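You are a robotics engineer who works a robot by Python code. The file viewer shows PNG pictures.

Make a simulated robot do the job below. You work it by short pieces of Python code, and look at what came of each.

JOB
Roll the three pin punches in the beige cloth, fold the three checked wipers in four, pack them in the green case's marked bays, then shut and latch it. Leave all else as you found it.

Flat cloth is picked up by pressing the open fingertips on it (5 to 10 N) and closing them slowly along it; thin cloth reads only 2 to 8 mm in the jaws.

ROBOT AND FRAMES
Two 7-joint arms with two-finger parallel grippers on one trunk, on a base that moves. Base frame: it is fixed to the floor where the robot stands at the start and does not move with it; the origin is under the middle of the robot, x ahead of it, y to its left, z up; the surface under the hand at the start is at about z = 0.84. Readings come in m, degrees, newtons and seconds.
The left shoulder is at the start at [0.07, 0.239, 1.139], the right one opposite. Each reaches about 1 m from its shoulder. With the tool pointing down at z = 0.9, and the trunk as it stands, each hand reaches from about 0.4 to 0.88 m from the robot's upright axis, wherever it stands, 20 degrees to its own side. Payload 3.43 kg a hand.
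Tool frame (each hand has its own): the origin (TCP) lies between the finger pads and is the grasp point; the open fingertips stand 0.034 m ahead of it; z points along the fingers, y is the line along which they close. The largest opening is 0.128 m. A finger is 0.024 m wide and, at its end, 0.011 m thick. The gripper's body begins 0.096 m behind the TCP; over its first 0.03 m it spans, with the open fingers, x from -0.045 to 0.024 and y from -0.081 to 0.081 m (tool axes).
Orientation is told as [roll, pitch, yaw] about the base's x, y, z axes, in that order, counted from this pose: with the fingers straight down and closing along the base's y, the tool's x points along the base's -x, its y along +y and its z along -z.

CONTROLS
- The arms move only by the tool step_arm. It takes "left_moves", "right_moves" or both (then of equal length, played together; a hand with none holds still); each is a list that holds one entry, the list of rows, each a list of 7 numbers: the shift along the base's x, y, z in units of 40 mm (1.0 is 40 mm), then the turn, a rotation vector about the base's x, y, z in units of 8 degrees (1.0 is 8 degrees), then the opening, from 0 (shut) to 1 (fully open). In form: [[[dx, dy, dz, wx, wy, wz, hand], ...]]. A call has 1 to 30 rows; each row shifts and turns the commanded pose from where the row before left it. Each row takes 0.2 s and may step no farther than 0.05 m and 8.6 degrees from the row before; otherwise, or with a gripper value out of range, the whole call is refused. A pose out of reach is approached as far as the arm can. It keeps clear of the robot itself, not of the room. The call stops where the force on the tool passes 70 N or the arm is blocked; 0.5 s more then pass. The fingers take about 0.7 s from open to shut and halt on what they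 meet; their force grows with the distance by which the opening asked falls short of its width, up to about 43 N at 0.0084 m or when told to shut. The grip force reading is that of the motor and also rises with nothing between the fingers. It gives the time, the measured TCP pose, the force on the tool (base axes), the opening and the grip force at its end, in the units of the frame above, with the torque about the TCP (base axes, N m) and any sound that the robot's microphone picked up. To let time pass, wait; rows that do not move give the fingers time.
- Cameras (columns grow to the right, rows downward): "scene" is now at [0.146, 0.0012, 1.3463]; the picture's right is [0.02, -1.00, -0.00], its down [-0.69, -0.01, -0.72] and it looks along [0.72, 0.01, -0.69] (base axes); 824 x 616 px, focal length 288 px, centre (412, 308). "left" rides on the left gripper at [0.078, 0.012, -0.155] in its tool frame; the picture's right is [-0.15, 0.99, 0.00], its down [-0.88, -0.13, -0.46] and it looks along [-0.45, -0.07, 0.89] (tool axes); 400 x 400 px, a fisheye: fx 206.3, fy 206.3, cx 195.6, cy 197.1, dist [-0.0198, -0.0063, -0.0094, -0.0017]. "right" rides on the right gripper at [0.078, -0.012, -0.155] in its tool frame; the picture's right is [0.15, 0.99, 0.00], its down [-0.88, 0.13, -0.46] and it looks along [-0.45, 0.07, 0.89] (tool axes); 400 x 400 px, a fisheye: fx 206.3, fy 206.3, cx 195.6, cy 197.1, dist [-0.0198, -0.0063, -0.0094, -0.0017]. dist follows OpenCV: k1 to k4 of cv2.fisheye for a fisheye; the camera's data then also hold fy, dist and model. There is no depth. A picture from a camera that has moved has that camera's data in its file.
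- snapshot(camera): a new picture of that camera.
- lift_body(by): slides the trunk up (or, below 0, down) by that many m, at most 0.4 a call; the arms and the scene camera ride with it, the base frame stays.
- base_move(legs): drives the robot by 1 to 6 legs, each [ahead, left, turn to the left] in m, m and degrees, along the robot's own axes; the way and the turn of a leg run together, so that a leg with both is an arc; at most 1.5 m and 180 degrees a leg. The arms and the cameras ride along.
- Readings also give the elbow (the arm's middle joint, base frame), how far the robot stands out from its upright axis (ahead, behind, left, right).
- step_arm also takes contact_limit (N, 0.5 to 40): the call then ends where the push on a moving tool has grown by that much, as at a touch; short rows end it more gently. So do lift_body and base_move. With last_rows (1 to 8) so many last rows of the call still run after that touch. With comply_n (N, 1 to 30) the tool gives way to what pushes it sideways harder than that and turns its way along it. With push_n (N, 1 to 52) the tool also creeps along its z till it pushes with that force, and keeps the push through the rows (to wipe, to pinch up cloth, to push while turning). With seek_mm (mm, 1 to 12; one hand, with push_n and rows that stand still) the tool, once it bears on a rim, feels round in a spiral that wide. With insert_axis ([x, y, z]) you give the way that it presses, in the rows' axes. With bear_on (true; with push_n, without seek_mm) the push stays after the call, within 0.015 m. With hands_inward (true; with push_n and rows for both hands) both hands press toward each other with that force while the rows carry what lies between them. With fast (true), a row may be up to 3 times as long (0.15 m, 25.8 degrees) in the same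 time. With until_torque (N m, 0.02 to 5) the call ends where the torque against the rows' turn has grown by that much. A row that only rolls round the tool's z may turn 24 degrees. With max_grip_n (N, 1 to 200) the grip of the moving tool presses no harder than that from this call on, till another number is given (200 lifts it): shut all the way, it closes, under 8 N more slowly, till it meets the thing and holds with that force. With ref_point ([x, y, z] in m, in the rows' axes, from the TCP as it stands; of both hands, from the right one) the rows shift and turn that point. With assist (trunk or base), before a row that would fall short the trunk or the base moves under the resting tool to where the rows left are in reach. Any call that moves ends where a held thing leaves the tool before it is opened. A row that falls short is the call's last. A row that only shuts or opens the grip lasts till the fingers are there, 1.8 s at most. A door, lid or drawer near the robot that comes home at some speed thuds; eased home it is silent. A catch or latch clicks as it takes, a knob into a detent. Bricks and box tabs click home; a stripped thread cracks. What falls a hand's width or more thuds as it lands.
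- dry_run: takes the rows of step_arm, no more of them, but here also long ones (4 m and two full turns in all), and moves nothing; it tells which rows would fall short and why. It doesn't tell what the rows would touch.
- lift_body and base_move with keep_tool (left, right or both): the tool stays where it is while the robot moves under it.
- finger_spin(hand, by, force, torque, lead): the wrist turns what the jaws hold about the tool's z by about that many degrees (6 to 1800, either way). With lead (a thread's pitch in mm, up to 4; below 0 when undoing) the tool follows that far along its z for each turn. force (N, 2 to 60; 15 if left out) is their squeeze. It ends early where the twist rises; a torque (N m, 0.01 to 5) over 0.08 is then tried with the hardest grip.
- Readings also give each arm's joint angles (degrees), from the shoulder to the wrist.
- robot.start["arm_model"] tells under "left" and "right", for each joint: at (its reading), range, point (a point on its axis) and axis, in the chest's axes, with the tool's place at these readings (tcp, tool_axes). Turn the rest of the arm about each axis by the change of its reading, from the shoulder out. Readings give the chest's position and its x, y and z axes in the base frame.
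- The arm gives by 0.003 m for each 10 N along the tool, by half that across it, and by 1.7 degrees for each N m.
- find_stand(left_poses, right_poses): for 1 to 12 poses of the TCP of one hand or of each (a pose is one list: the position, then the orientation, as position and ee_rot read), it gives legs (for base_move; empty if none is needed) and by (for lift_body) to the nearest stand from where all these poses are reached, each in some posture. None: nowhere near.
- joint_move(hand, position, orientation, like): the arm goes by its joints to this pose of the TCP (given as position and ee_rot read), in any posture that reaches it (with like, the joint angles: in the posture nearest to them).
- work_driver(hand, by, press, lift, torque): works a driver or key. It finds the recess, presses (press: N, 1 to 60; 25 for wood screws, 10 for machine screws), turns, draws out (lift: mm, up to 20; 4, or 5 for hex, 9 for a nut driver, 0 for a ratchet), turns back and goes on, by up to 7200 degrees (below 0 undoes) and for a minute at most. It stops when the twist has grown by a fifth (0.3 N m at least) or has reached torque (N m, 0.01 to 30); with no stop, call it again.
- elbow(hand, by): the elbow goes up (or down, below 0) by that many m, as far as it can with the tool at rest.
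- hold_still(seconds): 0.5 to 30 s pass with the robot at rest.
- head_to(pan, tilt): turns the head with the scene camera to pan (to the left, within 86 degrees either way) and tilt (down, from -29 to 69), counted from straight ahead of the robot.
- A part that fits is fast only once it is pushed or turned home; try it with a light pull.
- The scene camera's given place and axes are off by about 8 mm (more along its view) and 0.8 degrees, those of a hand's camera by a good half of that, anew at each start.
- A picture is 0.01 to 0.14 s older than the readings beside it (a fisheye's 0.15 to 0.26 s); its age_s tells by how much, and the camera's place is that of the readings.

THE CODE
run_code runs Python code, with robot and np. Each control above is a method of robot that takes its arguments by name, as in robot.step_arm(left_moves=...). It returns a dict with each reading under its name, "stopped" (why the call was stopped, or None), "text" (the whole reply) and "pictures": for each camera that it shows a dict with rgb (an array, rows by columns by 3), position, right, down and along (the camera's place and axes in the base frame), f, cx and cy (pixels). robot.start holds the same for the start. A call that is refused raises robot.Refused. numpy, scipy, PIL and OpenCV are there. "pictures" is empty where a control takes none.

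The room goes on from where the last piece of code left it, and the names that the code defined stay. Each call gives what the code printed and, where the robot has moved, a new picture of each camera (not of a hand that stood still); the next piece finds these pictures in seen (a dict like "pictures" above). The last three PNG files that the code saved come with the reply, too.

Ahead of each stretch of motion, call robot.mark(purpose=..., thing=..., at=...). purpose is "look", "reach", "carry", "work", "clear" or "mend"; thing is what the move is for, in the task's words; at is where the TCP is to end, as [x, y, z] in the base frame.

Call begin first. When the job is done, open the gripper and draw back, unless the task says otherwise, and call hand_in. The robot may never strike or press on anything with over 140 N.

Request:
begin()

```text
The code runs in /workdir/runs/start0.
clock: 0.0
left_position: [0.6808, 0.2511, 1.0242]
left_ee_rot: [0.0, 0.0, 0.0]
left_ft_force: [0.0, 0.0, 0.0]
left_wrist_torque: [0.0, 0.0, 0.0]
left_grip_width: 0.1282
left_grip_force: 0.0
left_joint angles: [97.3, 36.8, -82.5, 83.3, -85.7, 102.2, -132.7]
left_elbow: [0.429, 0.47, 1.189]
right_position: [0.5391, -0.244, 1.1124]
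right_ee_rot: [0.0, 0.0, 0.0]
right_ft_force: [0.0, 0.0, 0.0]
right_wrist_torque: [0.0, 0.0, 0.0]
right_grip_width: 0.1282
right_grip_force: 0.1
right_joint angles: [119.1, 45.8, -96.2, 107.7, -66.5, 97.8, -117.6]
right_elbow: [0.353, -0.524, 1.292]
trunk travel left (down, up): [-0.619, 0.321]
robot x, y, heading: [0.0005, 0.0029, -0.0]
stands out: [0.74, 0.3, 0.55, 0.6]
chest position: [0.005, -0.0001, 1.1385]
chest axes: [[1.0, 0.0, -0.0044], [0.0, 1.0, 0.0001], [0.0044, -0.0001, 1.0]]
head pan, tilt: [0.9, 43.4]
at 0 s; pictures: scene, right, left
```

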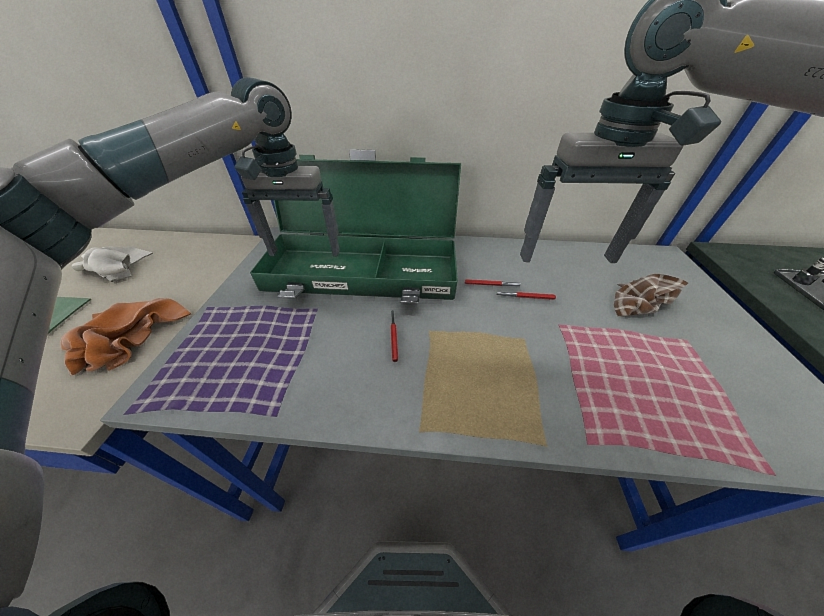

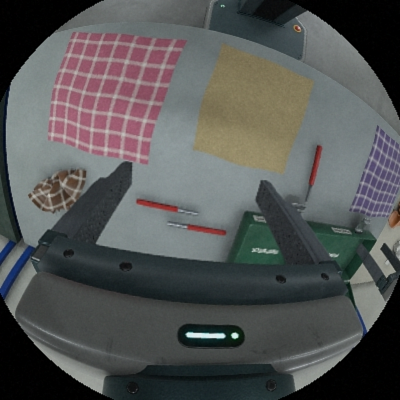

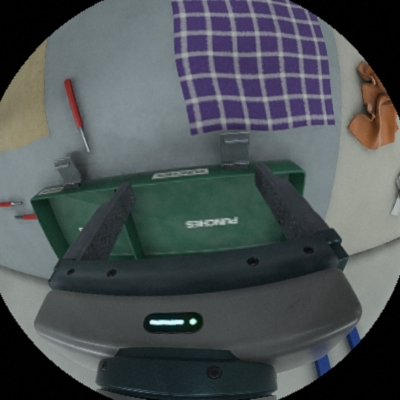

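```python
import cv2, numpy as np
from PIL import Image
print(robot.start.keys())
P=robot.start['pictures']
for k,v in P.items():
    print(k,{kk:vv for kk,vv in v.items() if kk!='rgb'})
print(robot.start['arm_model'])
def crop(p,x0,y0,x1,y1,s,name):
    im=Image.fromarray(np.asarray(p['rgb']).astype(np.uint8)).crop((x0,y0,x1,y1)).resize((int((x1-x0)*s),int((y1-y0)*s)),Image.BICUBIC)
    im.save(name)
crop(P['scene'],230,130,490,330,5,'a.png')
crop(P['scene'],380,240,800,490,3,'b.png')
crop(P['scene'],40,230,420,440,3,'c.png')
```

```text
dict_keys(['stopped', 'text', 'clock', 'left_position', 'left_ee_rot', 'left_ft_force', 'left_wrist_torque', 'left_grip_width', 'left_grip_force', 'left_joint angles', 'left_elbow', 'right_position', 'right_ee_rot', 'right_ft_force', 'right_wrist_torque', 'right_grip_width', 'right_grip_force', 'right_joint angles', 'right_elbow', 'trunk travel left (down, up)', 'robot x, y, heading', 'stands out', 'chest position', 'chest axes', 'head pan, tilt', 'pictures', 'arm_model'])
scene {'position': array([1.4600e-01, 1.2000e-03, 1.3463e+00]), 'right': array([ 1.600e-02, -9.999e-01, -2.000e-04]), 'down': array([-0.6904, -0.0109, -0.7233]), 'along': array([ 0.7233,  0.0117, -0.6905]), 'f': 288.5, 'cx': 412.0, 'cy': 308.0, 'age_s': 0.036}
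right {'position': array([ 0.4616, -0.2554,  1.2671]), 'right': array([-1.469e-01,  9.892e-01, -2.000e-04]), 'down': array([0.8804, 0.1308, 0.4559]), 'along': array([ 0.4509,  0.0668, -0.8901]), 'f': 206.3, 'cx': 195.6, 'cy': 197.1, 'fy': 206.3, 'dist': array([-0.0198, -0.0063, -0.0094, -0.0017]), 'model': 'fisheye', 'age_s': 0.213}
left {'position': array([0.6026, 0.2629, 1.1805]), 'right': array([1.455e-01, 9.894e-01, 4.000e-04]), 'down': array([ 0.8807, -0.1297,  0.4555]), 'along': array([ 0.4508, -0.0658, -0.8902]), 'f': 206.3, 'cx': 195.6, 'cy': 197.1, 'fy': 206.3, 'dist': array([-0.0198, -0.0063, -0.0094, -0.0017]), 'model': 'fisheye', 'age_s': 0.206}
{'left': {'at': [97.25, 36.84, -82.52, 83.27, -85.69, 102.25, -132.74], 'range': [[-66.0, 170.0], [-23.0, 147.0], [-147.0, 147.0], [2.0, 144.0], [-164.0, 164.0], [-115.0, 115.0], [-172.0, 172.0]], 'point': [[0.065, 0.1634, 0.0006], [0.065, 0.2396, 0.0006], [0.167, 0.3166, 0.014], [0.4236, 0.4705, 0.0521], [0.5184, 0.4157, 0.0781], [0.6698, 0.2514, 0.1279], [0.6703, 0.2514, 0.0729]], 'axis': [[0.0, -1.0, 0.0001], [-0.1306, 0.0001, 0.9914], [-0.7935, -0.5995, -0.1045], [0.2068, -0.1042, -0.9728], [-0.6614, 0.7178, -0.2176], [0.7344, 0.6787, 0.0062], [-0.0084, -0.0001, 1.0]], 'slides': [False, False, False, False, False, False, False], 'tcp': [0.6718, 0.2514, -0.108], 'tool_axes': [[-1.0, 0.0, -0.0084], [0.0, 1.0, 0.0001], [0.0084, 0.0001, -1.0]]}, 'right': {'at': [119.06, 45.79, -96.23, 107.66, -66.47, 97.75, -117.61], 'range': [[-66.0, 170.0], [-23.0, 147.0], [-147.0, 147.0], [2.0, 144.0], [-164.0, 164.0], [-115.0, 115.0], [-172.0, 172.0]], 'point': [[0.065, -0.1631, 0.0007], [0.065, -0.2393, 0.0007], [0.1432, -0.3314, 0.0446], [0.3475, -0.5237, 0.1553], [0.4224, -0.4446, 0.1833], [0.5273, -0.2436, 0.215], [0.5278, -0.2437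, 0.1601]], 'axis': [[0.0, -1.0, 0.0001], [0.4896, -0.0001, -0.872], [0.608, -0.7168, 0.3414], [-0.4189, 0.0757, 0.9049], [0.4582, 0.878, 0.1386], [-0.886, 0.4636, -0.0077], [0.0086, -0.0003, -1.0]], 'slides': [False, False, False, False, False, False, False], 'tcp': [0.5293, -0.2437, -0.0209], 'tool_axes': [[-1.0, 0.0002, -0.0086], [0.0002, 1.0, -0.0003], [0.0086, -0.0003, -1.0]]}}
at 0 s; pictures: a.png, b.png, c.png
```

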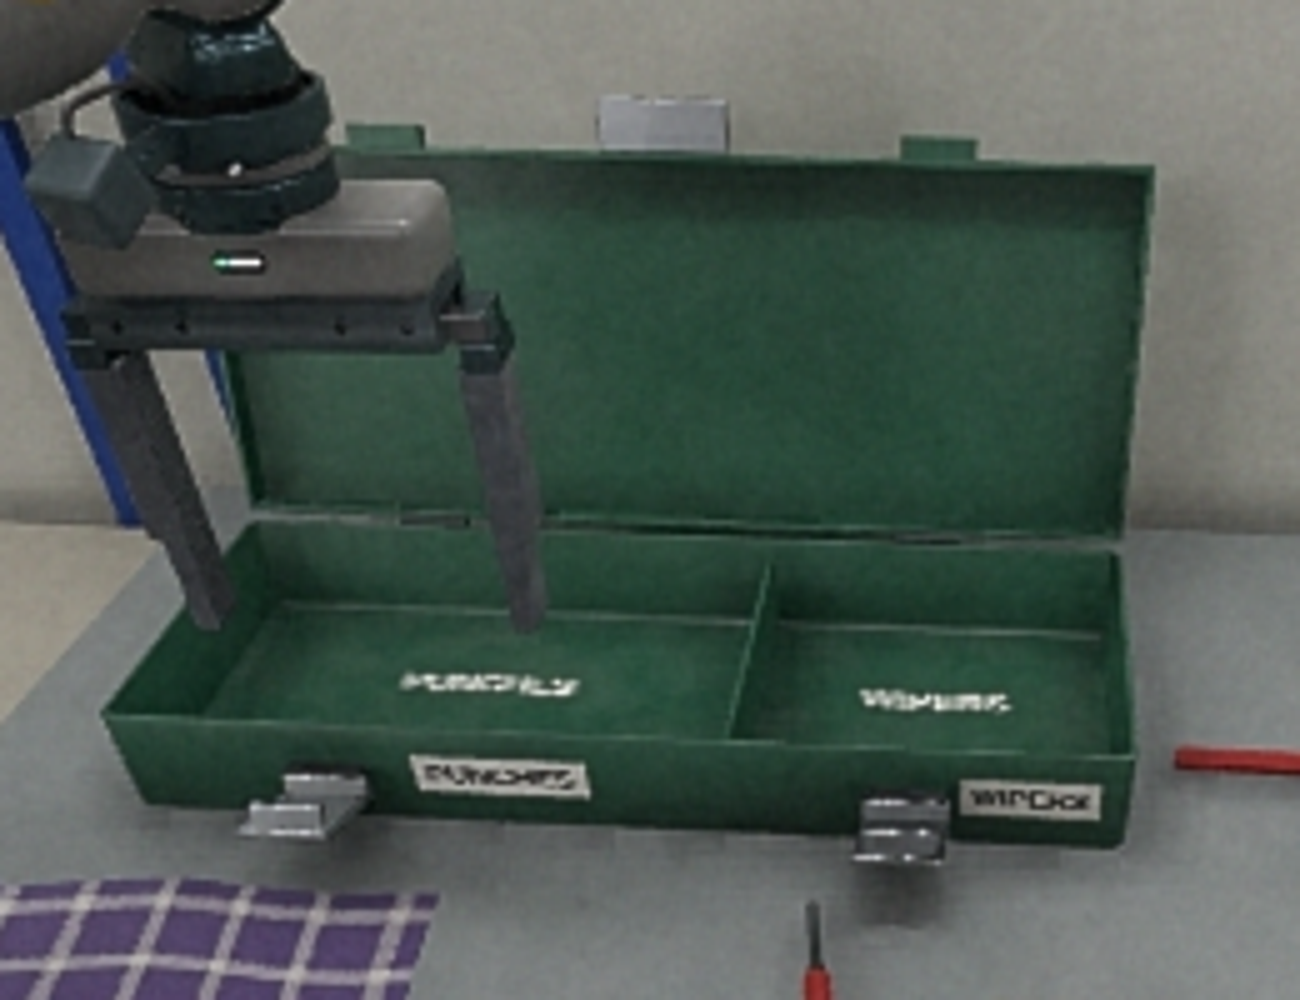

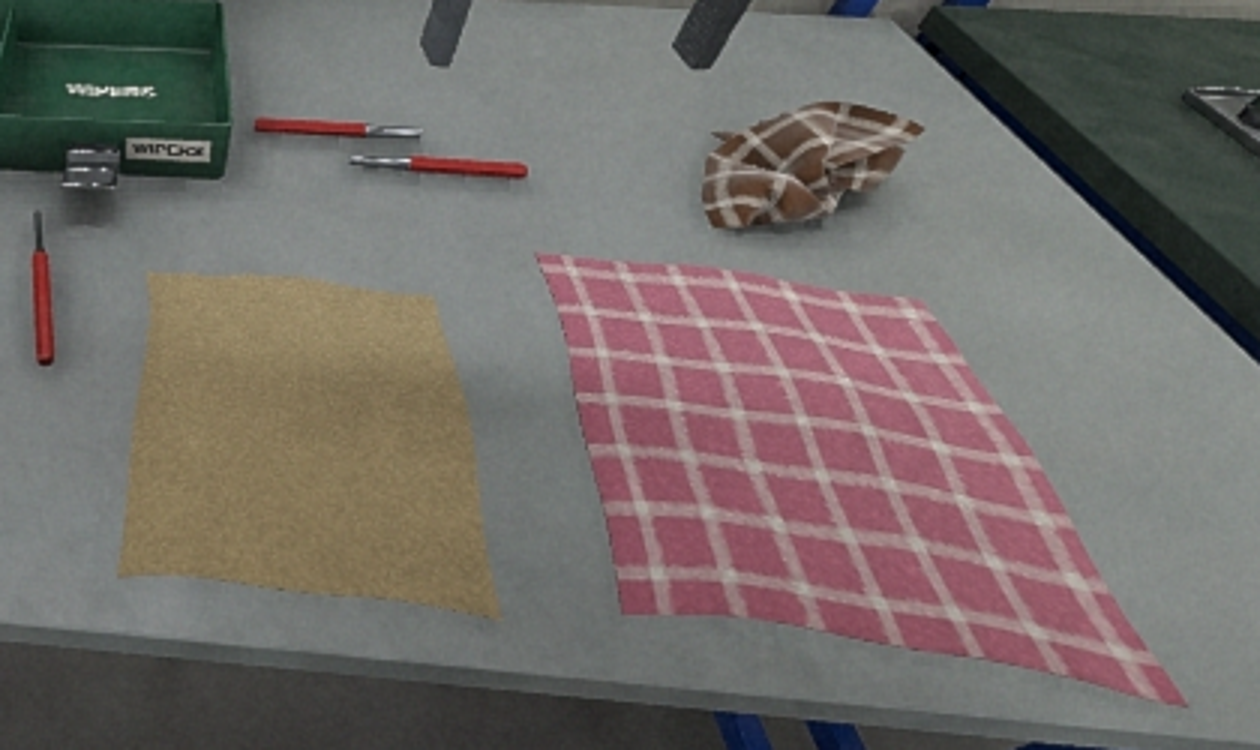

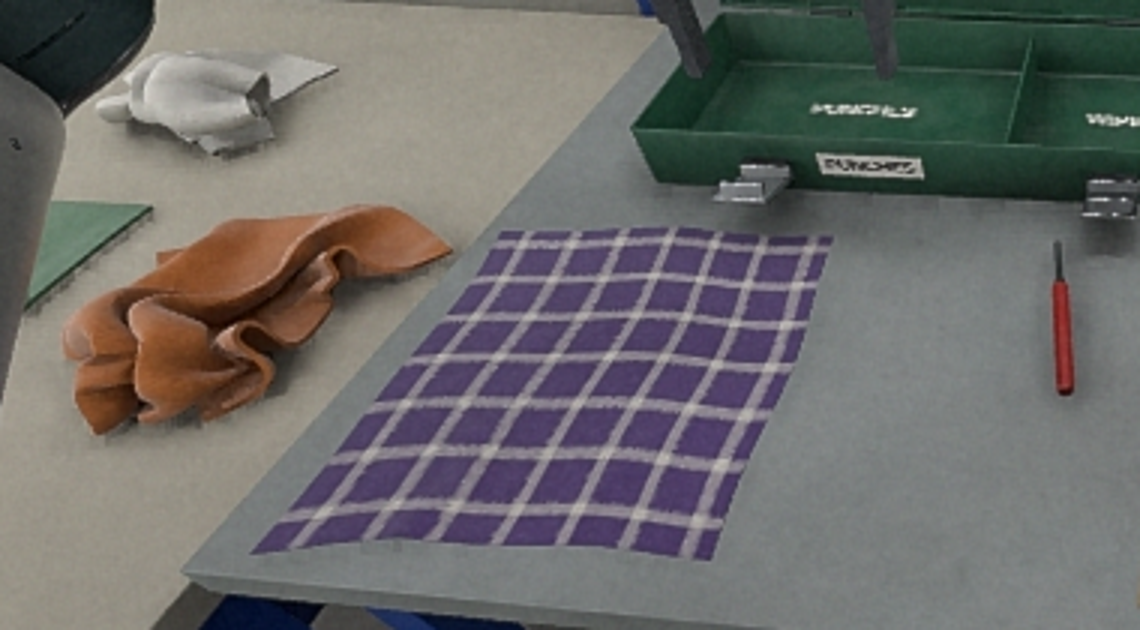

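```python
from scipy.spatial.transform import Rotation as Rot
def proj(p,X):
    X=np.asarray(X,float); d=X-p['position']
    x=d@p['right']; y=d@p['down']; z=d@p['along']
    if p.get('model')=='fisheye':
        r=np.hypot(x,y); th=np.arctan2(r,z); k=p['dist']
        td=th*(1+k[0]*th**2+k[1]*th**4+k[2]*th**6+k[3]*th**8)
        s=td/np.maximum(r,1e-9)
        u=p['cx']+p['f']*x*s; v=p['cy']+p['fy']*y*s
        u=np.where(th>1.25,-1e4,u)
        return np.stack([u,v],-1)
    z=np.maximum(z,1e-6)
    return np.stack([p['cx']+p['f']*x/z,p['cy']+p['f']*y/z],-1)
def ray(p,u,v):
    x=(u-p['cx'])/p['f']; y=(v-p['cy'])/p.get('fy',p['f'])
    if p.get('model')=='fisheye':
        td=np.hypot(x,y); k=p['dist']; th=td
        for i in range(30): th=td/(1+k[0]*th**2+k[1]*th**4+k[2]*th**6+k[3]*th**8)
        s=np.sin(th)/max(td,1e-9)
        d=p['right']*x*s+p['down']*y*s+p['along']*np.cos(th)
    else: d=p['right']*x+p['down']*y+p['along']
    return d/np.linalg.norm(d)
def hit(p,u,v,z=0.84):
    d=ray(p,u,v); return p['position']+d*(z-p['position'][2])/d[2]
def tri(*obs):
    A=np.zeros((3,3));b=np.zeros(3)
    for p,u,v in obs:
        d=ray(p,u,v);M=np.eye(3)-np.outer(d,d);A+=M;b+=M@p['position']
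    X=np.linalg.solve(A,b)
    return X,[float(np.linalg.norm(np.cross(X-p['position'],ray(p,u,v)))) for p,u,v in obs]
def ortho(p,x0,x1,y0,y1,z=0.84,res=0.001,name=None,grid=0.05,pts=None):
    xs=np.arange(x1,x0,-res); ys=np.arange(y1,y0,-res)
    X,Y=np.meshgrid(xs,ys,indexing='ij')
    uv=proj(p,np.stack([X,Y,np.full_like(X,z)],-1)).astype(np.float32)
    im=cv2.remap(np.ascontiguousarray(p['rgb']).astype(np.uint8),uv[...,0],uv[...,1],cv2.INTER_CUBIC)
    if grid:
        ov=im.copy()
        for gx in np.arange(np.ceil(x0/grid)*grid,x1,grid):
            r=int(round((x1-gx)/res)); cv2.line(ov,(0,r),(im.shape[1],r),(0,255,255),1)
        for gy in np.arange(np.ceil(y0/grid)*grid,y1,grid):
            c=int(round((y1-gy)/res)); cv2.line(ov,(c,0),(c,im.shape[0]),(0,255,255),1)
        im=cv2.addWeighted(im,0.75,ov,0.25,0)
        for gx in np.arange(np.ceil(x0/grid)*grid,x1,grid):
            r=int(round((x1-gx)/res)); cv2.putText(im,'%.2f'%gx,(2,r-2),0,0.4,(255,255,0),1)
        for gy in np.arange(np.ceil(y0/grid)*grid,y1,grid):
            c=int(round((y1-gy)/res)); cv2.putText(im,'%.2f'%gy,(c+2,12),0,0.4,(255,255,0),1)
    if pts is not None:
        for q in pts: cv2.drawMarker(im,(int(round((y1-q[1])/res)),int(round((x1-q[0])/res))),(0,255,0),cv2.MARKER_CROSS,12,1)
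    if name: Image.fromarray(im).save(name)
    return im
ortho(P['scene'],0.3,1.0,-0.75,0.65,name='a.png')
ortho(P['right'],0.3,1.0,-0.75,0.65,name='b.png')
ortho(P['left'],0.3,1.0,-0.75,0.65,name='c.png')
P0=P
```

```text
at 0 s; pictures: a.png, b.png, c.png
```

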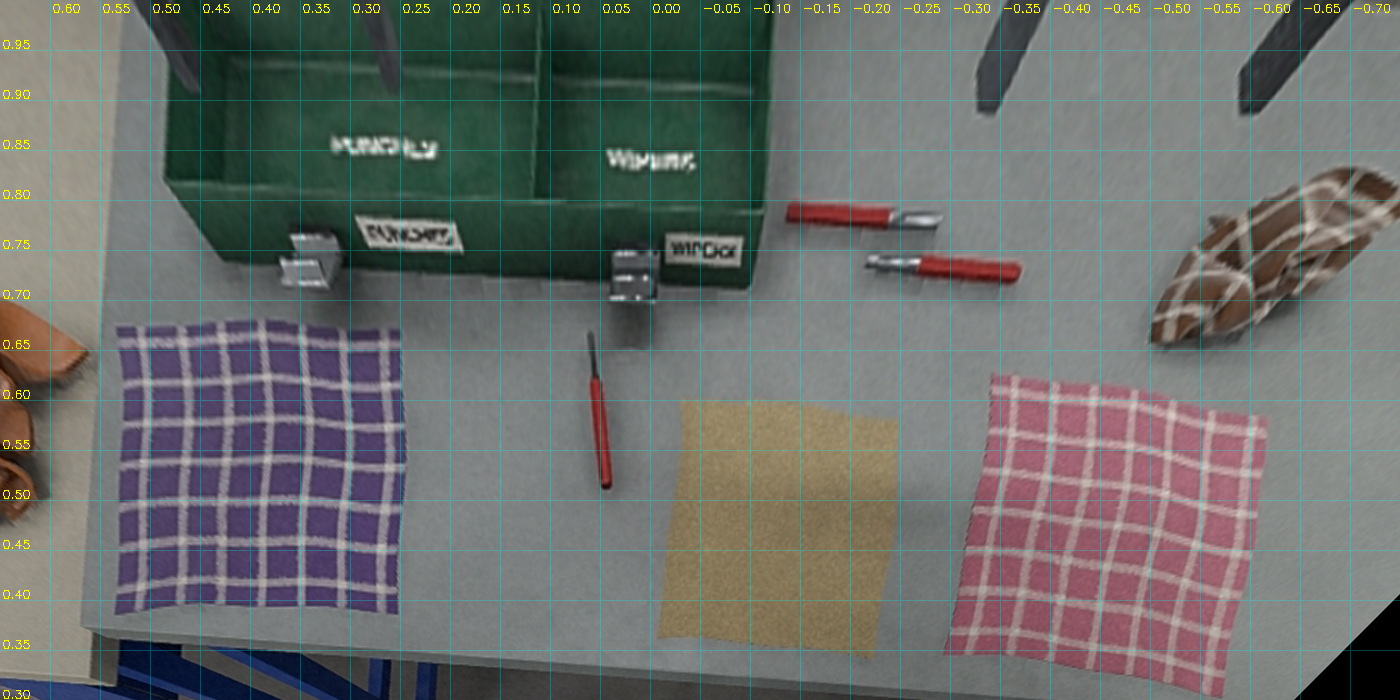

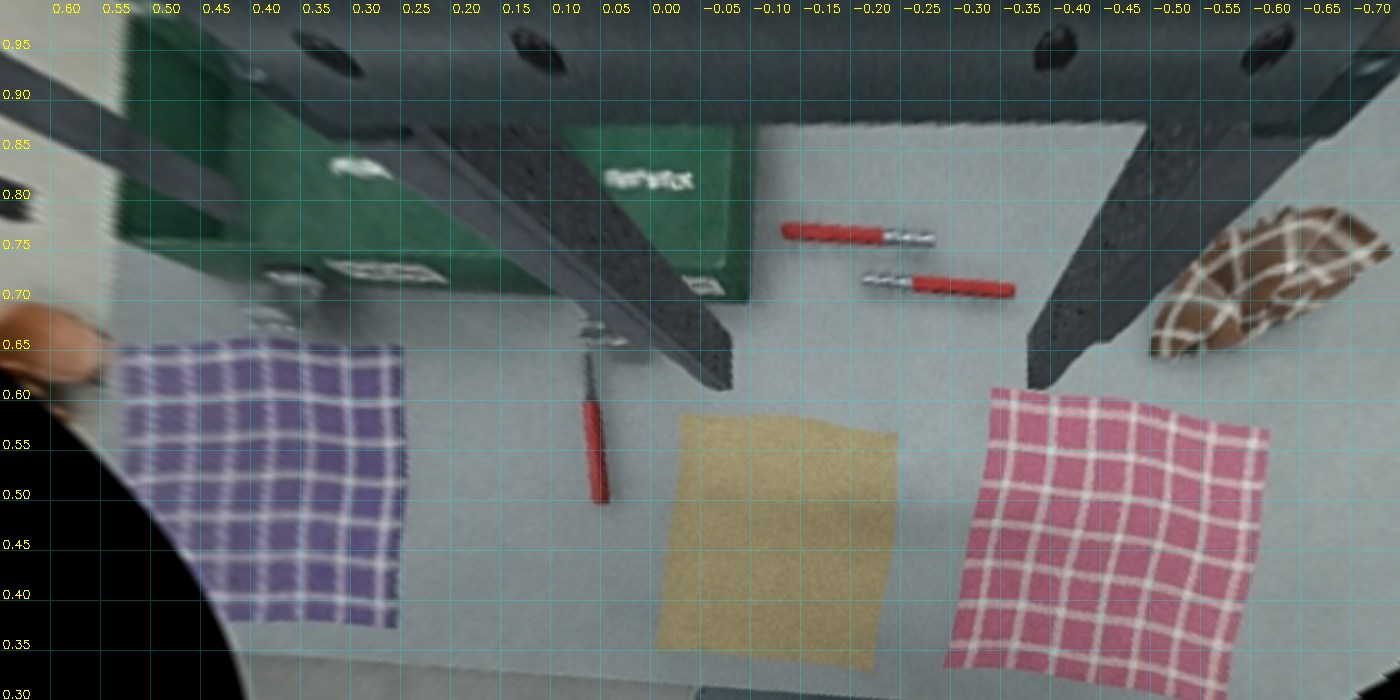

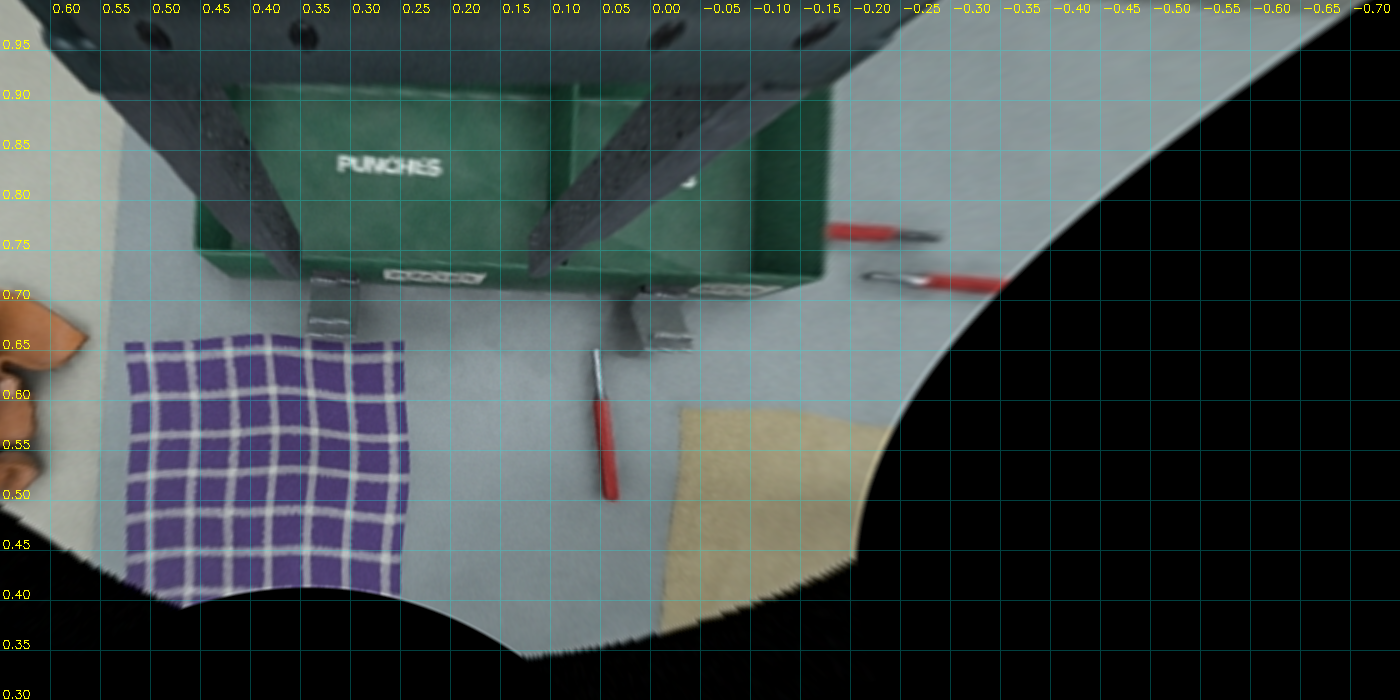

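```python
R0=np.diag([-1.,1.,-1.])
def RM(e): return Rot.from_euler('xyz',e,degrees=True).as_matrix()@R0
def EU(R): return Rot.from_matrix(R@R0.T).as_euler('xyz',degrees=True)
S=robot.start
def tipc(S,h):
    R=RM(S[h+'_ee_rot']);p=np.array(S[h+'_position']);w=S[h+'_grip_width']/2
    return [p+R@np.array([x,s*(w+t),0.034]) for s in(-1,1) for t in (0,0.011) for x in (-0.012,0.012)]
def cropm(p,x0,y0,x1,y1,s,pts=(),name=None):
    im=np.array(Image.fromarray(np.asarray(p['rgb']).astype(np.uint8)).crop((x0,y0,x1,y1)).resize((int((x1-x0)*s),int((y1-y0)*s)),Image.BICUBIC))
    for X in pts:
        u,v=proj(p,X); cv2.circle(im,(int((u+.5-x0)*s),int((v+.5-y0)*s)),2,(255,255,0),-1)
    if name: Image.fromarray(im).save(name)
    return im
a=cropm(P['scene'],250,220,350,270,10,tipc(S,'left'));b=cropm(P['scene'],520,225,620,275,10,tipc(S,'right'))
Image.fromarray(np.vstack([a,b])).save('a.png')
a=cropm(P['left'],90,140,310,240,5,tipc(S,'left'));b=cropm(P['right'],90,140,310,240,5,tipc(S,'right'))
Image.fromarray(np.vstack([a,b])).save('b.png')
a=cropm(P['left'],0,60,130,230,5);b=cropm(P['left'],170,60,300,230,5)
Image.fromarray(np.hstack([a,b])).save('c.png')
```

```text
at 0 s; pictures: a.png, b.png, c.png
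```

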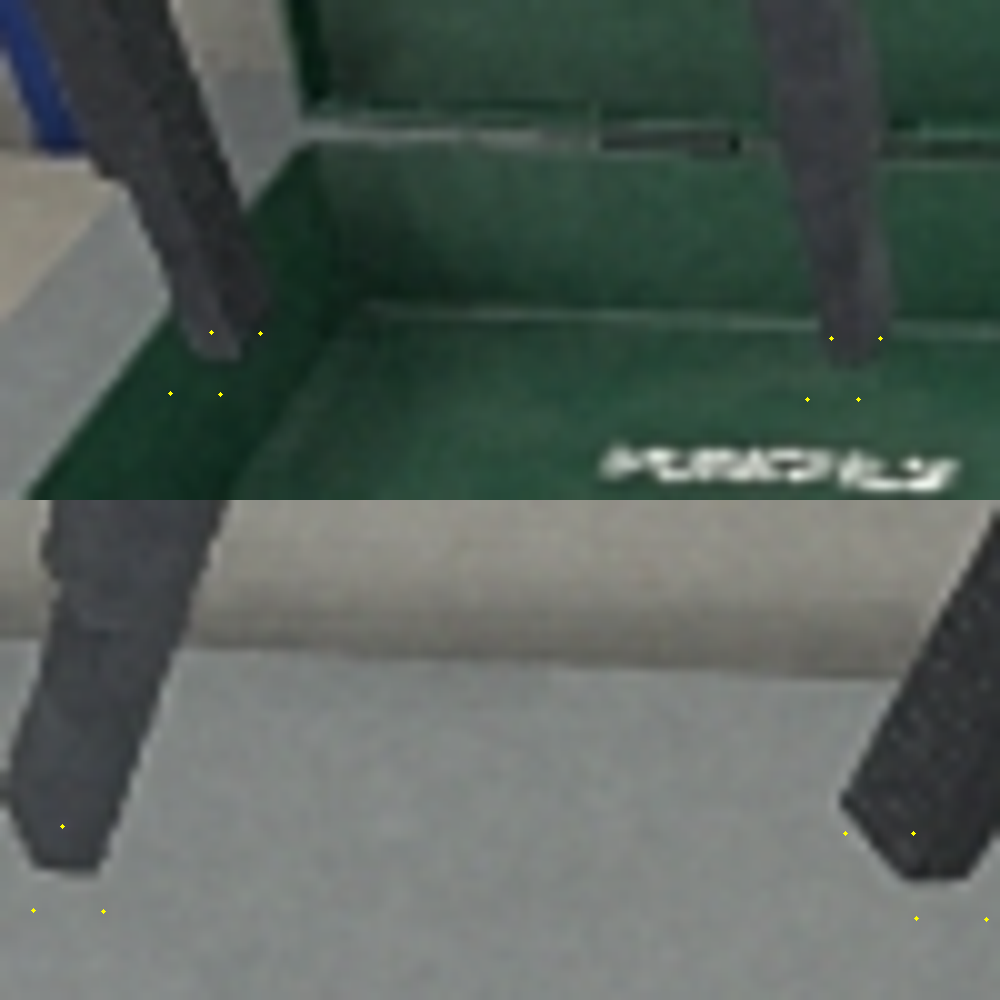

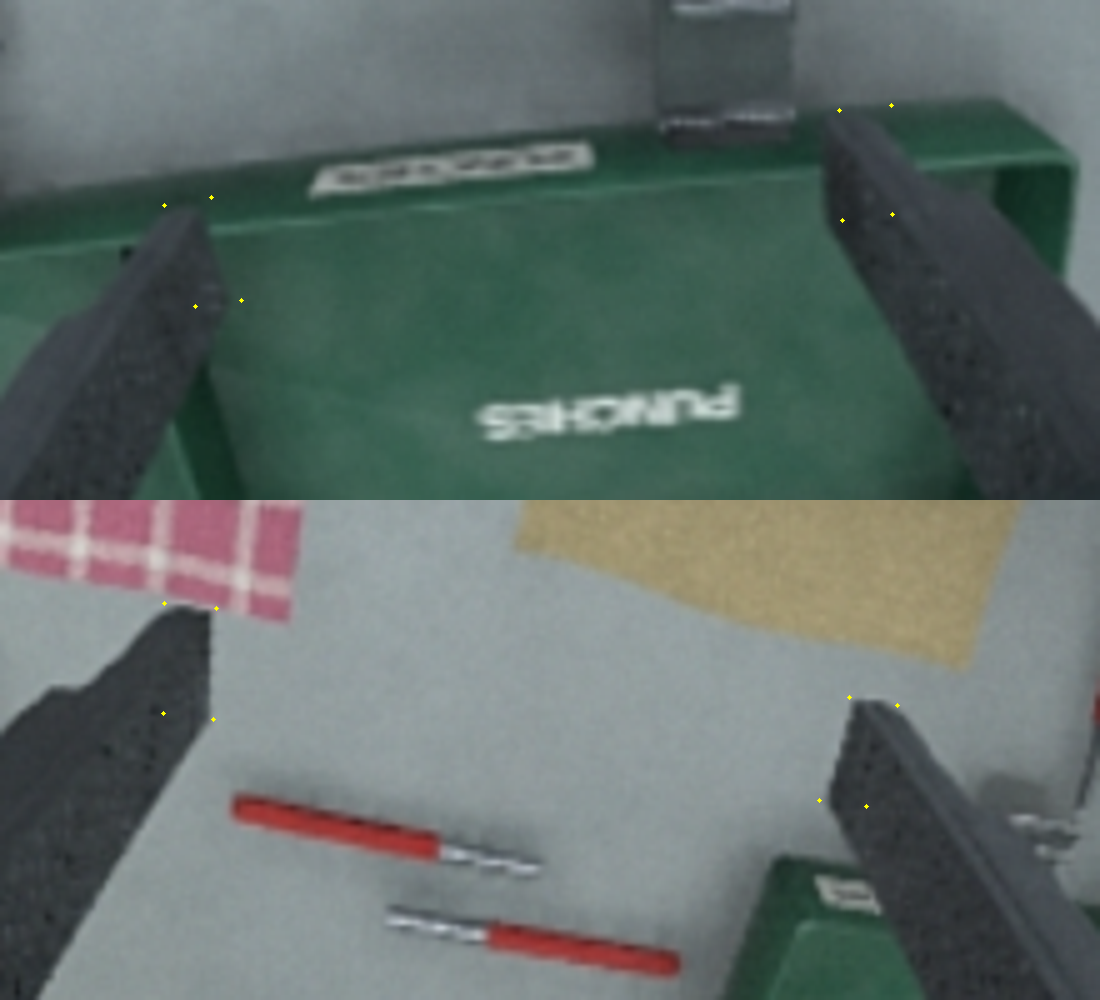

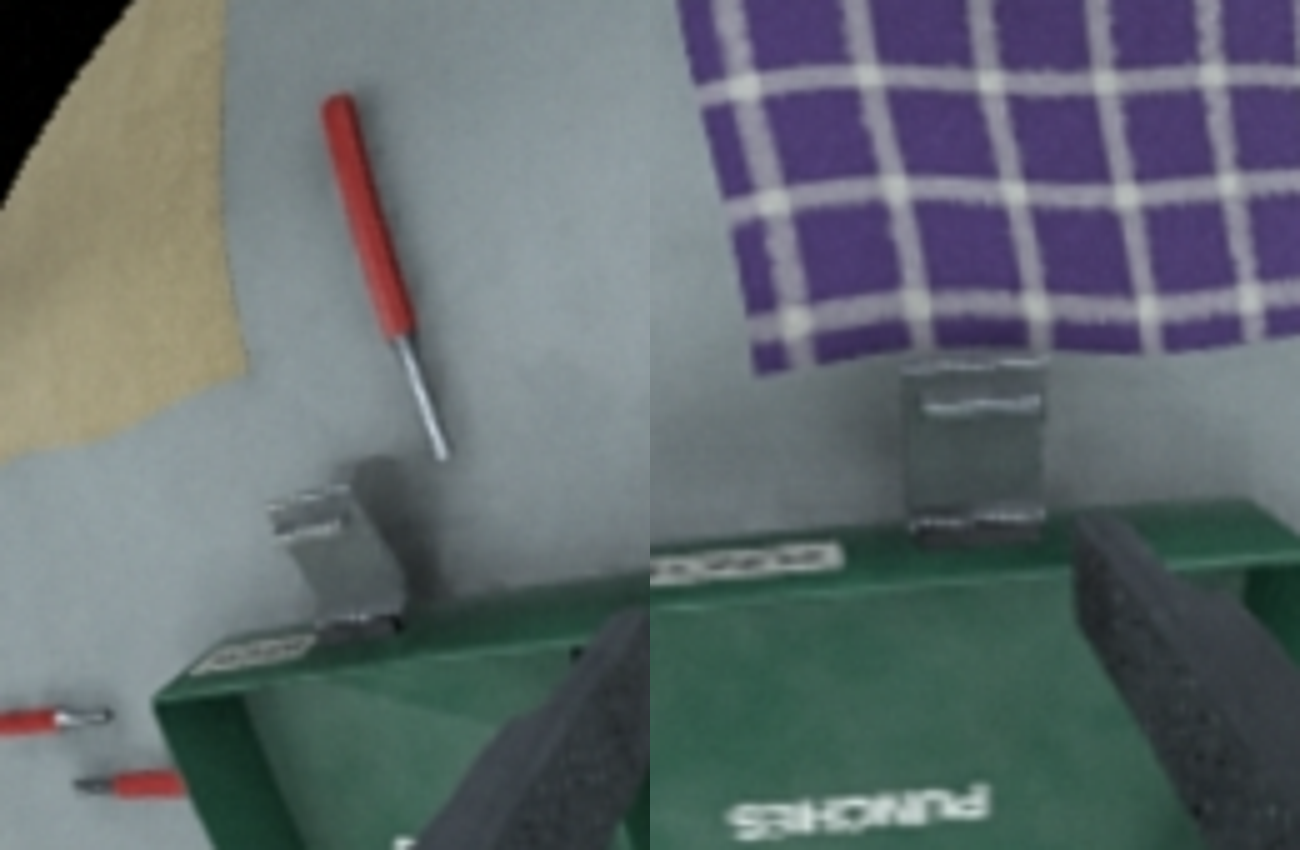

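```python
from scipy.optimize import least_squares
CAL={k:np.zeros(6) for k in('scene','left','right')}
ZT=0.84
def cal(p,name,c=None):
    c=CAL[name] if c is None else c
    p=p.get('raw',p)
    A=np.stack([p['right'],p['down'],p['along']],1)
    U,_,Vt=np.linalg.svd(A);A=U@Vt
    q=dict(p);q['raw']=p;q['name']=name
    q['position']=p['position']+A@c[:3]
    B=A@Rot.from_rotvec(c[3:]).as_matrix()
    q['right'],q['down'],q['along']=B[:,0],B[:,1],B[:,2]
    return q
def C(name,src=None): return cal((seen if src is None else src)[name],name)
def tp(S,h,x,s):
    R=RM(S[h+'_ee_rot']);return np.array(S[h+'_position'])+R@np.array([x,s*S[h+'_grip_width']/2,0.034])
KN=[('scene',P0['scene'],tp(S,'left',.012,1),(273.3,255.4)),('scene',P0['scene'],tp(S,'left',-.012,1),(276.7,249.5)),('scene',P0['scene'],tp(S,'left',.012,-1),(332.3,256.0)),
('scene',P0['scene'],tp(S,'right',.012,1),(529.5,261.7)),('scene',P0['scene'],tp(S,'right',.012,-1),(610.0,262.5)),('scene',P0['scene'],tp(S,'right',-.012,-1),(603.5,254.5)),
('left',P0['left'],tp(S,'left',.012,-1),(128.9,180.5)),('left',P0['left'],tp(S,'left',-.012,-1),(135.3,200.1)),('left',P0['left'],tp(S,'left',.012,1),(254.7,162.5)),('left',P0['left'],tp(S,'left',-.012,1),(255.1,183.1)),
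('right',P0['right'],tp(S,'right',.012,-1),(131.7,161.1)),('right',P0['right'],tp(S,'right',-.012,-1),(131.5,182.5)),('right',P0['right'],tp(S,'right',.012,1),(260.1,179.7)),('right',P0['right'],tp(S,'right',-.012,1),(255.3,200.1))]
PAIRS=[]
def match(pa,pb,pts,half=0.022,srch=0.018,thr=0.8):
    out=[]
    for x,y in pts:
        A=ortho(pa,x-half,x+half,y-half,y+half,ZT+.001,grid=0).astype(np.float32)
        B=ortho(pb,x-half-srch,x+half+srch,y-half-srch,y+half+srch,ZT+.001,grid=0).astype(np.float32)
        if A.sum(2).min()<20 or B.sum(2).min()<20: continue
        A=cv2.GaussianBlur(A,(0,0),1.2);B=cv2.GaussianBlur(B,(0,0),1.2)
        m=cv2.matchTemplate(B,A,cv2.TM_CCOEFF_NORMED);i,j=np.unravel_index(m.argmax(),m.shape)
        if m[i,j]<thr or i in(0,m.shape[0]-1) or j in(0,m.shape[1]-1): continue
        di=.5*(m[i-1,j]-m[i+1,j])/(m[i-1,j]-2*m[i,j]+m[i+1,j]);dj=.5*(m[i,j-1]-m[i,j+1])/(m[i,j-1]-2*m[i,j]+m[i,j+1])
        xb=x+srch-(i+di)*.001;yb=y+srch-(j+dj)*.001
        out.append((pa['name'],pa['raw'],proj(pa,[x,y,ZT+.001]),pb['name'],pb['raw'],proj(pb,[xb,yb,ZT+.001])))
    return out
ZOBS=[(0.84,0.004)]
def solve():
    global ZT
    names=['scene','left','right']
    def f(v):
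        c={n:v[6*i:6*i+6] for i,n in enumerate(names)};z=v[18];r=[];cache={}
        def g(n,p):
            if id(p) not in cache: cache[id(p)]=cal(p,n,c[n])
            return cache[id(p)]
        for n,p,X,uv in KN: r+=list((proj(g(n,p),X)-uv)/0.6)
        for na,pa,ua,nb,pb,ub in PAIRS: r+=list((hit(g(na,pa),*ua,z+.001)-hit(g(nb,pb),*ub,z+.001))[:2]/0.0012)
        r+=list(c['scene']/[.005,.005,.008,.01,.01,.01])+list(c['left']/[.003,.003,.004,.006,.006,.006])+list(c['right']/[.003,.003,.004,.006,.006,.006])
        r+=[(z-a)/s for a,s in ZOBS]
        return np.array(r)
    v0=np.concatenate([CAL[n] for n in names]+[[ZT]])
    o=least_squares(f,v0,loss='soft_l1',x_scale=0.001)
    for i,n in enumerate(names): CAL[n]=o.x[6*i:6*i+6]
    ZT=o.x[18]
    for n in names: print(n,np.round(CAL[n][:3]*1e3,1),np.round(np.degrees(CAL[n][3:]),2))
    print('ZT',ZT,'rms',np.sqrt(np.mean(o.fun**2)),len(PAIRS))
solve()
pur=[(x,y) for x in np.arange(.42,.66,.055) for y in np.arange(.26,.53,.06)]
pnk=[(x,y) for x in np.arange(.35,.58,.055) for y in np.arange(-.57,-.33,.06)]
bei=[(.587,-.03),(.567,-.247),(.35,-.008),(.33,-.222)]
s,l,r=[C(n,P0) for n in('scene','left','right')]
PAIRS=match(s,l,pur+bei[:1])+match(s,r,pnk+bei+[p for p in pur if p[1]<.45])+match(l,r,bei[:1]+[p for p in pur if p[1]<.45])
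solve()
s,l,r=[C(n,P0) for n in('scene','left','right')]
a=ortho(s,0.3,1.0,-0.75,0.65,ZT,name='a.png')
b=ortho(r,0.3,1.0,-0.75,0.65,ZT);c=ortho(l,0.3,1.0,-0.75,0.65,ZT)
Image.fromarray(np.hstack([c[:,:680]//2+a[:,:680]//2,b[:,680:]//2+a[:,680:]//2])).save('b.png')
```

```text
scene [-1.   3.9 -4.9] [-0.37 -0.04 -0.07]
left [ 2.5 -0.7 -0.2] [-0.01  0.11  0.15]
right [ 0.  -0.4  3.1] [ 0.   -0.02 -0.16]
ZT 0.84 rms 0.5923894980363168 0
scene [-3.9  5.8 -4.8] [-0.25  0.2  -0.13]
left [ 3.8 -0.2 -1.6] [ 0.1  -0.24  0.17]
right [-0.1 -1.2  2.2] [-0.38 -0.    0.11]
ZT 0.8383929203123509 rms 0.4593701030866943 79
at 0 s; pictures: a.png, b.png
```

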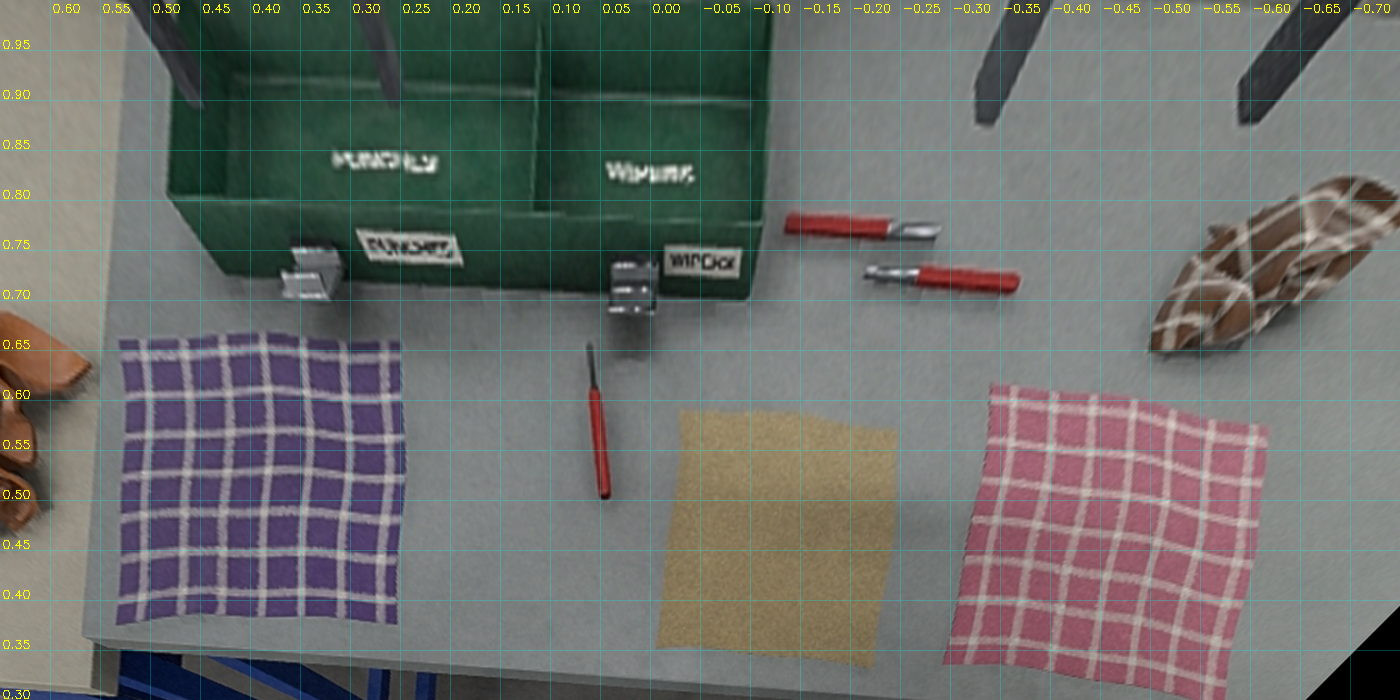

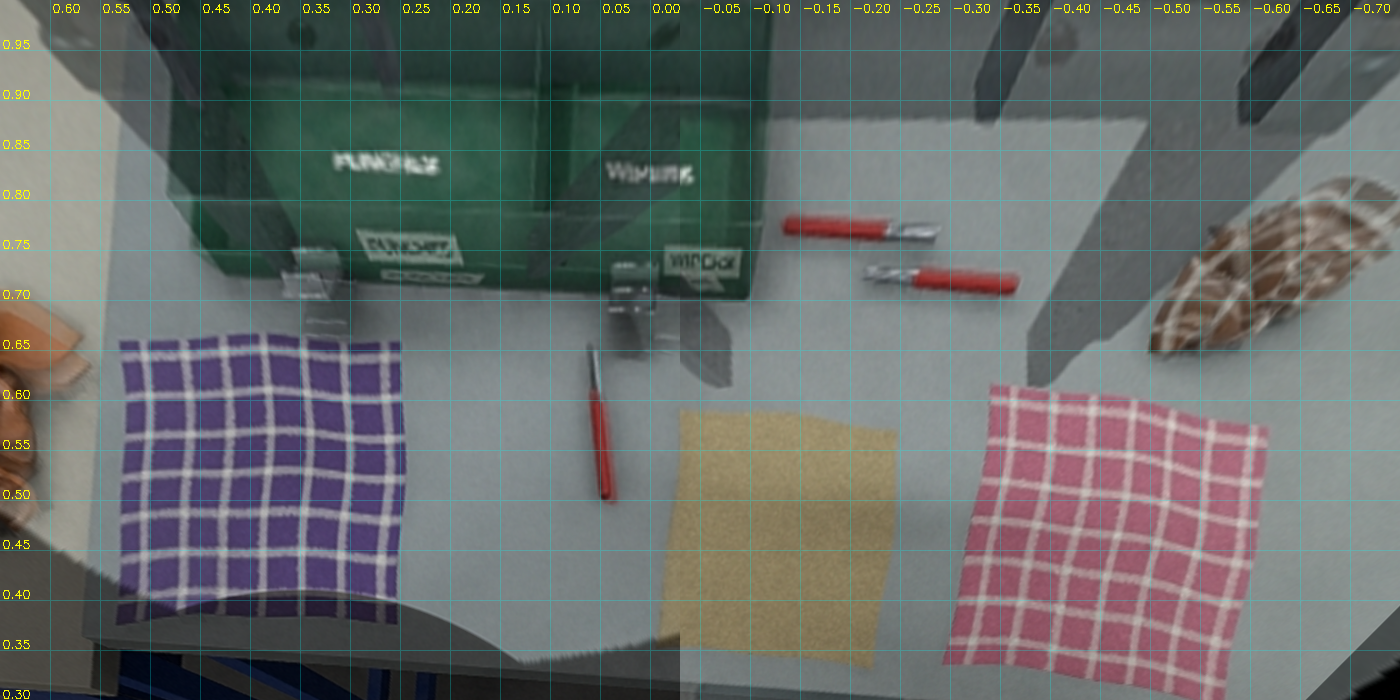

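```python
a=ortho(r,0.68,0.80,-0.40,-0.10,ZT+.006,res=.0003,grid=.02)
b=ortho(s,0.68,0.80,-0.40,-0.10,ZT+.006,res=.0003,grid=.02)
Image.fromarray(np.vstack([a,b])).save('a.png')
a=ortho(l,0.47,0.68,0,0.1,ZT+.006,res=.0003,grid=.02)
b=ortho(s,0.47,0.68,0,0.1,ZT+.006,res=.0003,grid=.02)
c=ortho(r,0.47,0.68,0,0.1,ZT+.006,res=.0003,grid=.02)
Image.fromarray(np.hstack([a,b,c])).save('b.png')
def sa(x,y): return (230+x/5-.5,130+y/5-.5)
print('rim FL',tri((s,*sa(103,713)),(l,90+1075/5-.5,140+163/5-.5)))
print('rim FR',tri((s,*sa(1136,756)),(l,155/5-.5,60+698/5-.5)))
for n,q in dict(botFL=(145,803),botFR=(1124,847),floorBL=(283,604),floorBR=(1103,636),floorBM=(752,623)).items(): print(n,hit(s,*sa(*q),ZT+(.003 if 'floor' in n else 0)))
for n,q in dict(FL=(103,713),FR=(1136,756),BL=(250,520),BR=(1120,553),MF=(732,738),MB=(768,563)).items(): print(n,hit(s,*sa(*q),ZT+.055))
print('latch L tip',tri((s,*sa(281,833)),(l,170+(975-650)/5-.5,60+366/5-.5)))
print('latch L hook',tri((s,*sa(287,808)),(l,170+(978-650)/5-.5,60+405/5-.5)))
print('latch L root',tri((s,*sa(325,778)),(l,170+(978-650)/5-.5,60+520/5-.5)))
print('latch R tip',tri((s,*sa(897,858)),(l,310/5-.5,60+497/5-.5)))
print('latch R root',tri((s,*sa(905,802)),(l,357/5-.5,60+622/5-.5)))
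```

```text
rim FL (array([0.72592196, 0.42487064, 0.89928525]), [0.00026293765878109015, 0.0002629376587809369])
rim FR (array([ 0.70080912, -0.09807263,  0.8971762 ]), [0.002216754216938207, 0.002216754216938141])
botFL [0.72677152 0.42631946 0.83839292]
botFR [ 0.70156099 -0.0994657   0.83839292]
floorBL [0.91790954 0.41382097 0.84139292]
floorBR [ 0.89286244 -0.10347766  0.84139292]
floorBM [0.90265466 0.11476385 0.84139292]
FL [0.73369078 0.4307272  0.89339292]
FR [ 0.70876552 -0.10032622  0.89339292]
BL [0.93047421 0.42275872 0.89339292]
BR [ 0.90327602 -0.10951477  0.89339292]
MF [0.71930625 0.1036471  0.89339292]
MB [0.88743434 0.10002026 0.89339292]
latch L tip (array([0.65689188, 0.31622273, 0.88076078]), [0.0004476980343624502, 0.00044769803436224147])
latch L hook (array([0.66736836, 0.31474156, 0.88771033]), [0.00039190073952354926, 0.0003919007395235824])
latch L root (array([0.70803907, 0.31335986, 0.87299936]), [4.020865244247391e-05, 4.020865244226477e-05])
latch R tip (array([0.64346246, 0.01856182, 0.88104203]), [0.0007009531684112754, 0.000700953168411344])
latch R root (array([0.69534095, 0.015223  , 0.87278435]), [0.0001251448787451346, 0.0001251448787451196])
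at 0 s; pictures: a.png, b.png
```

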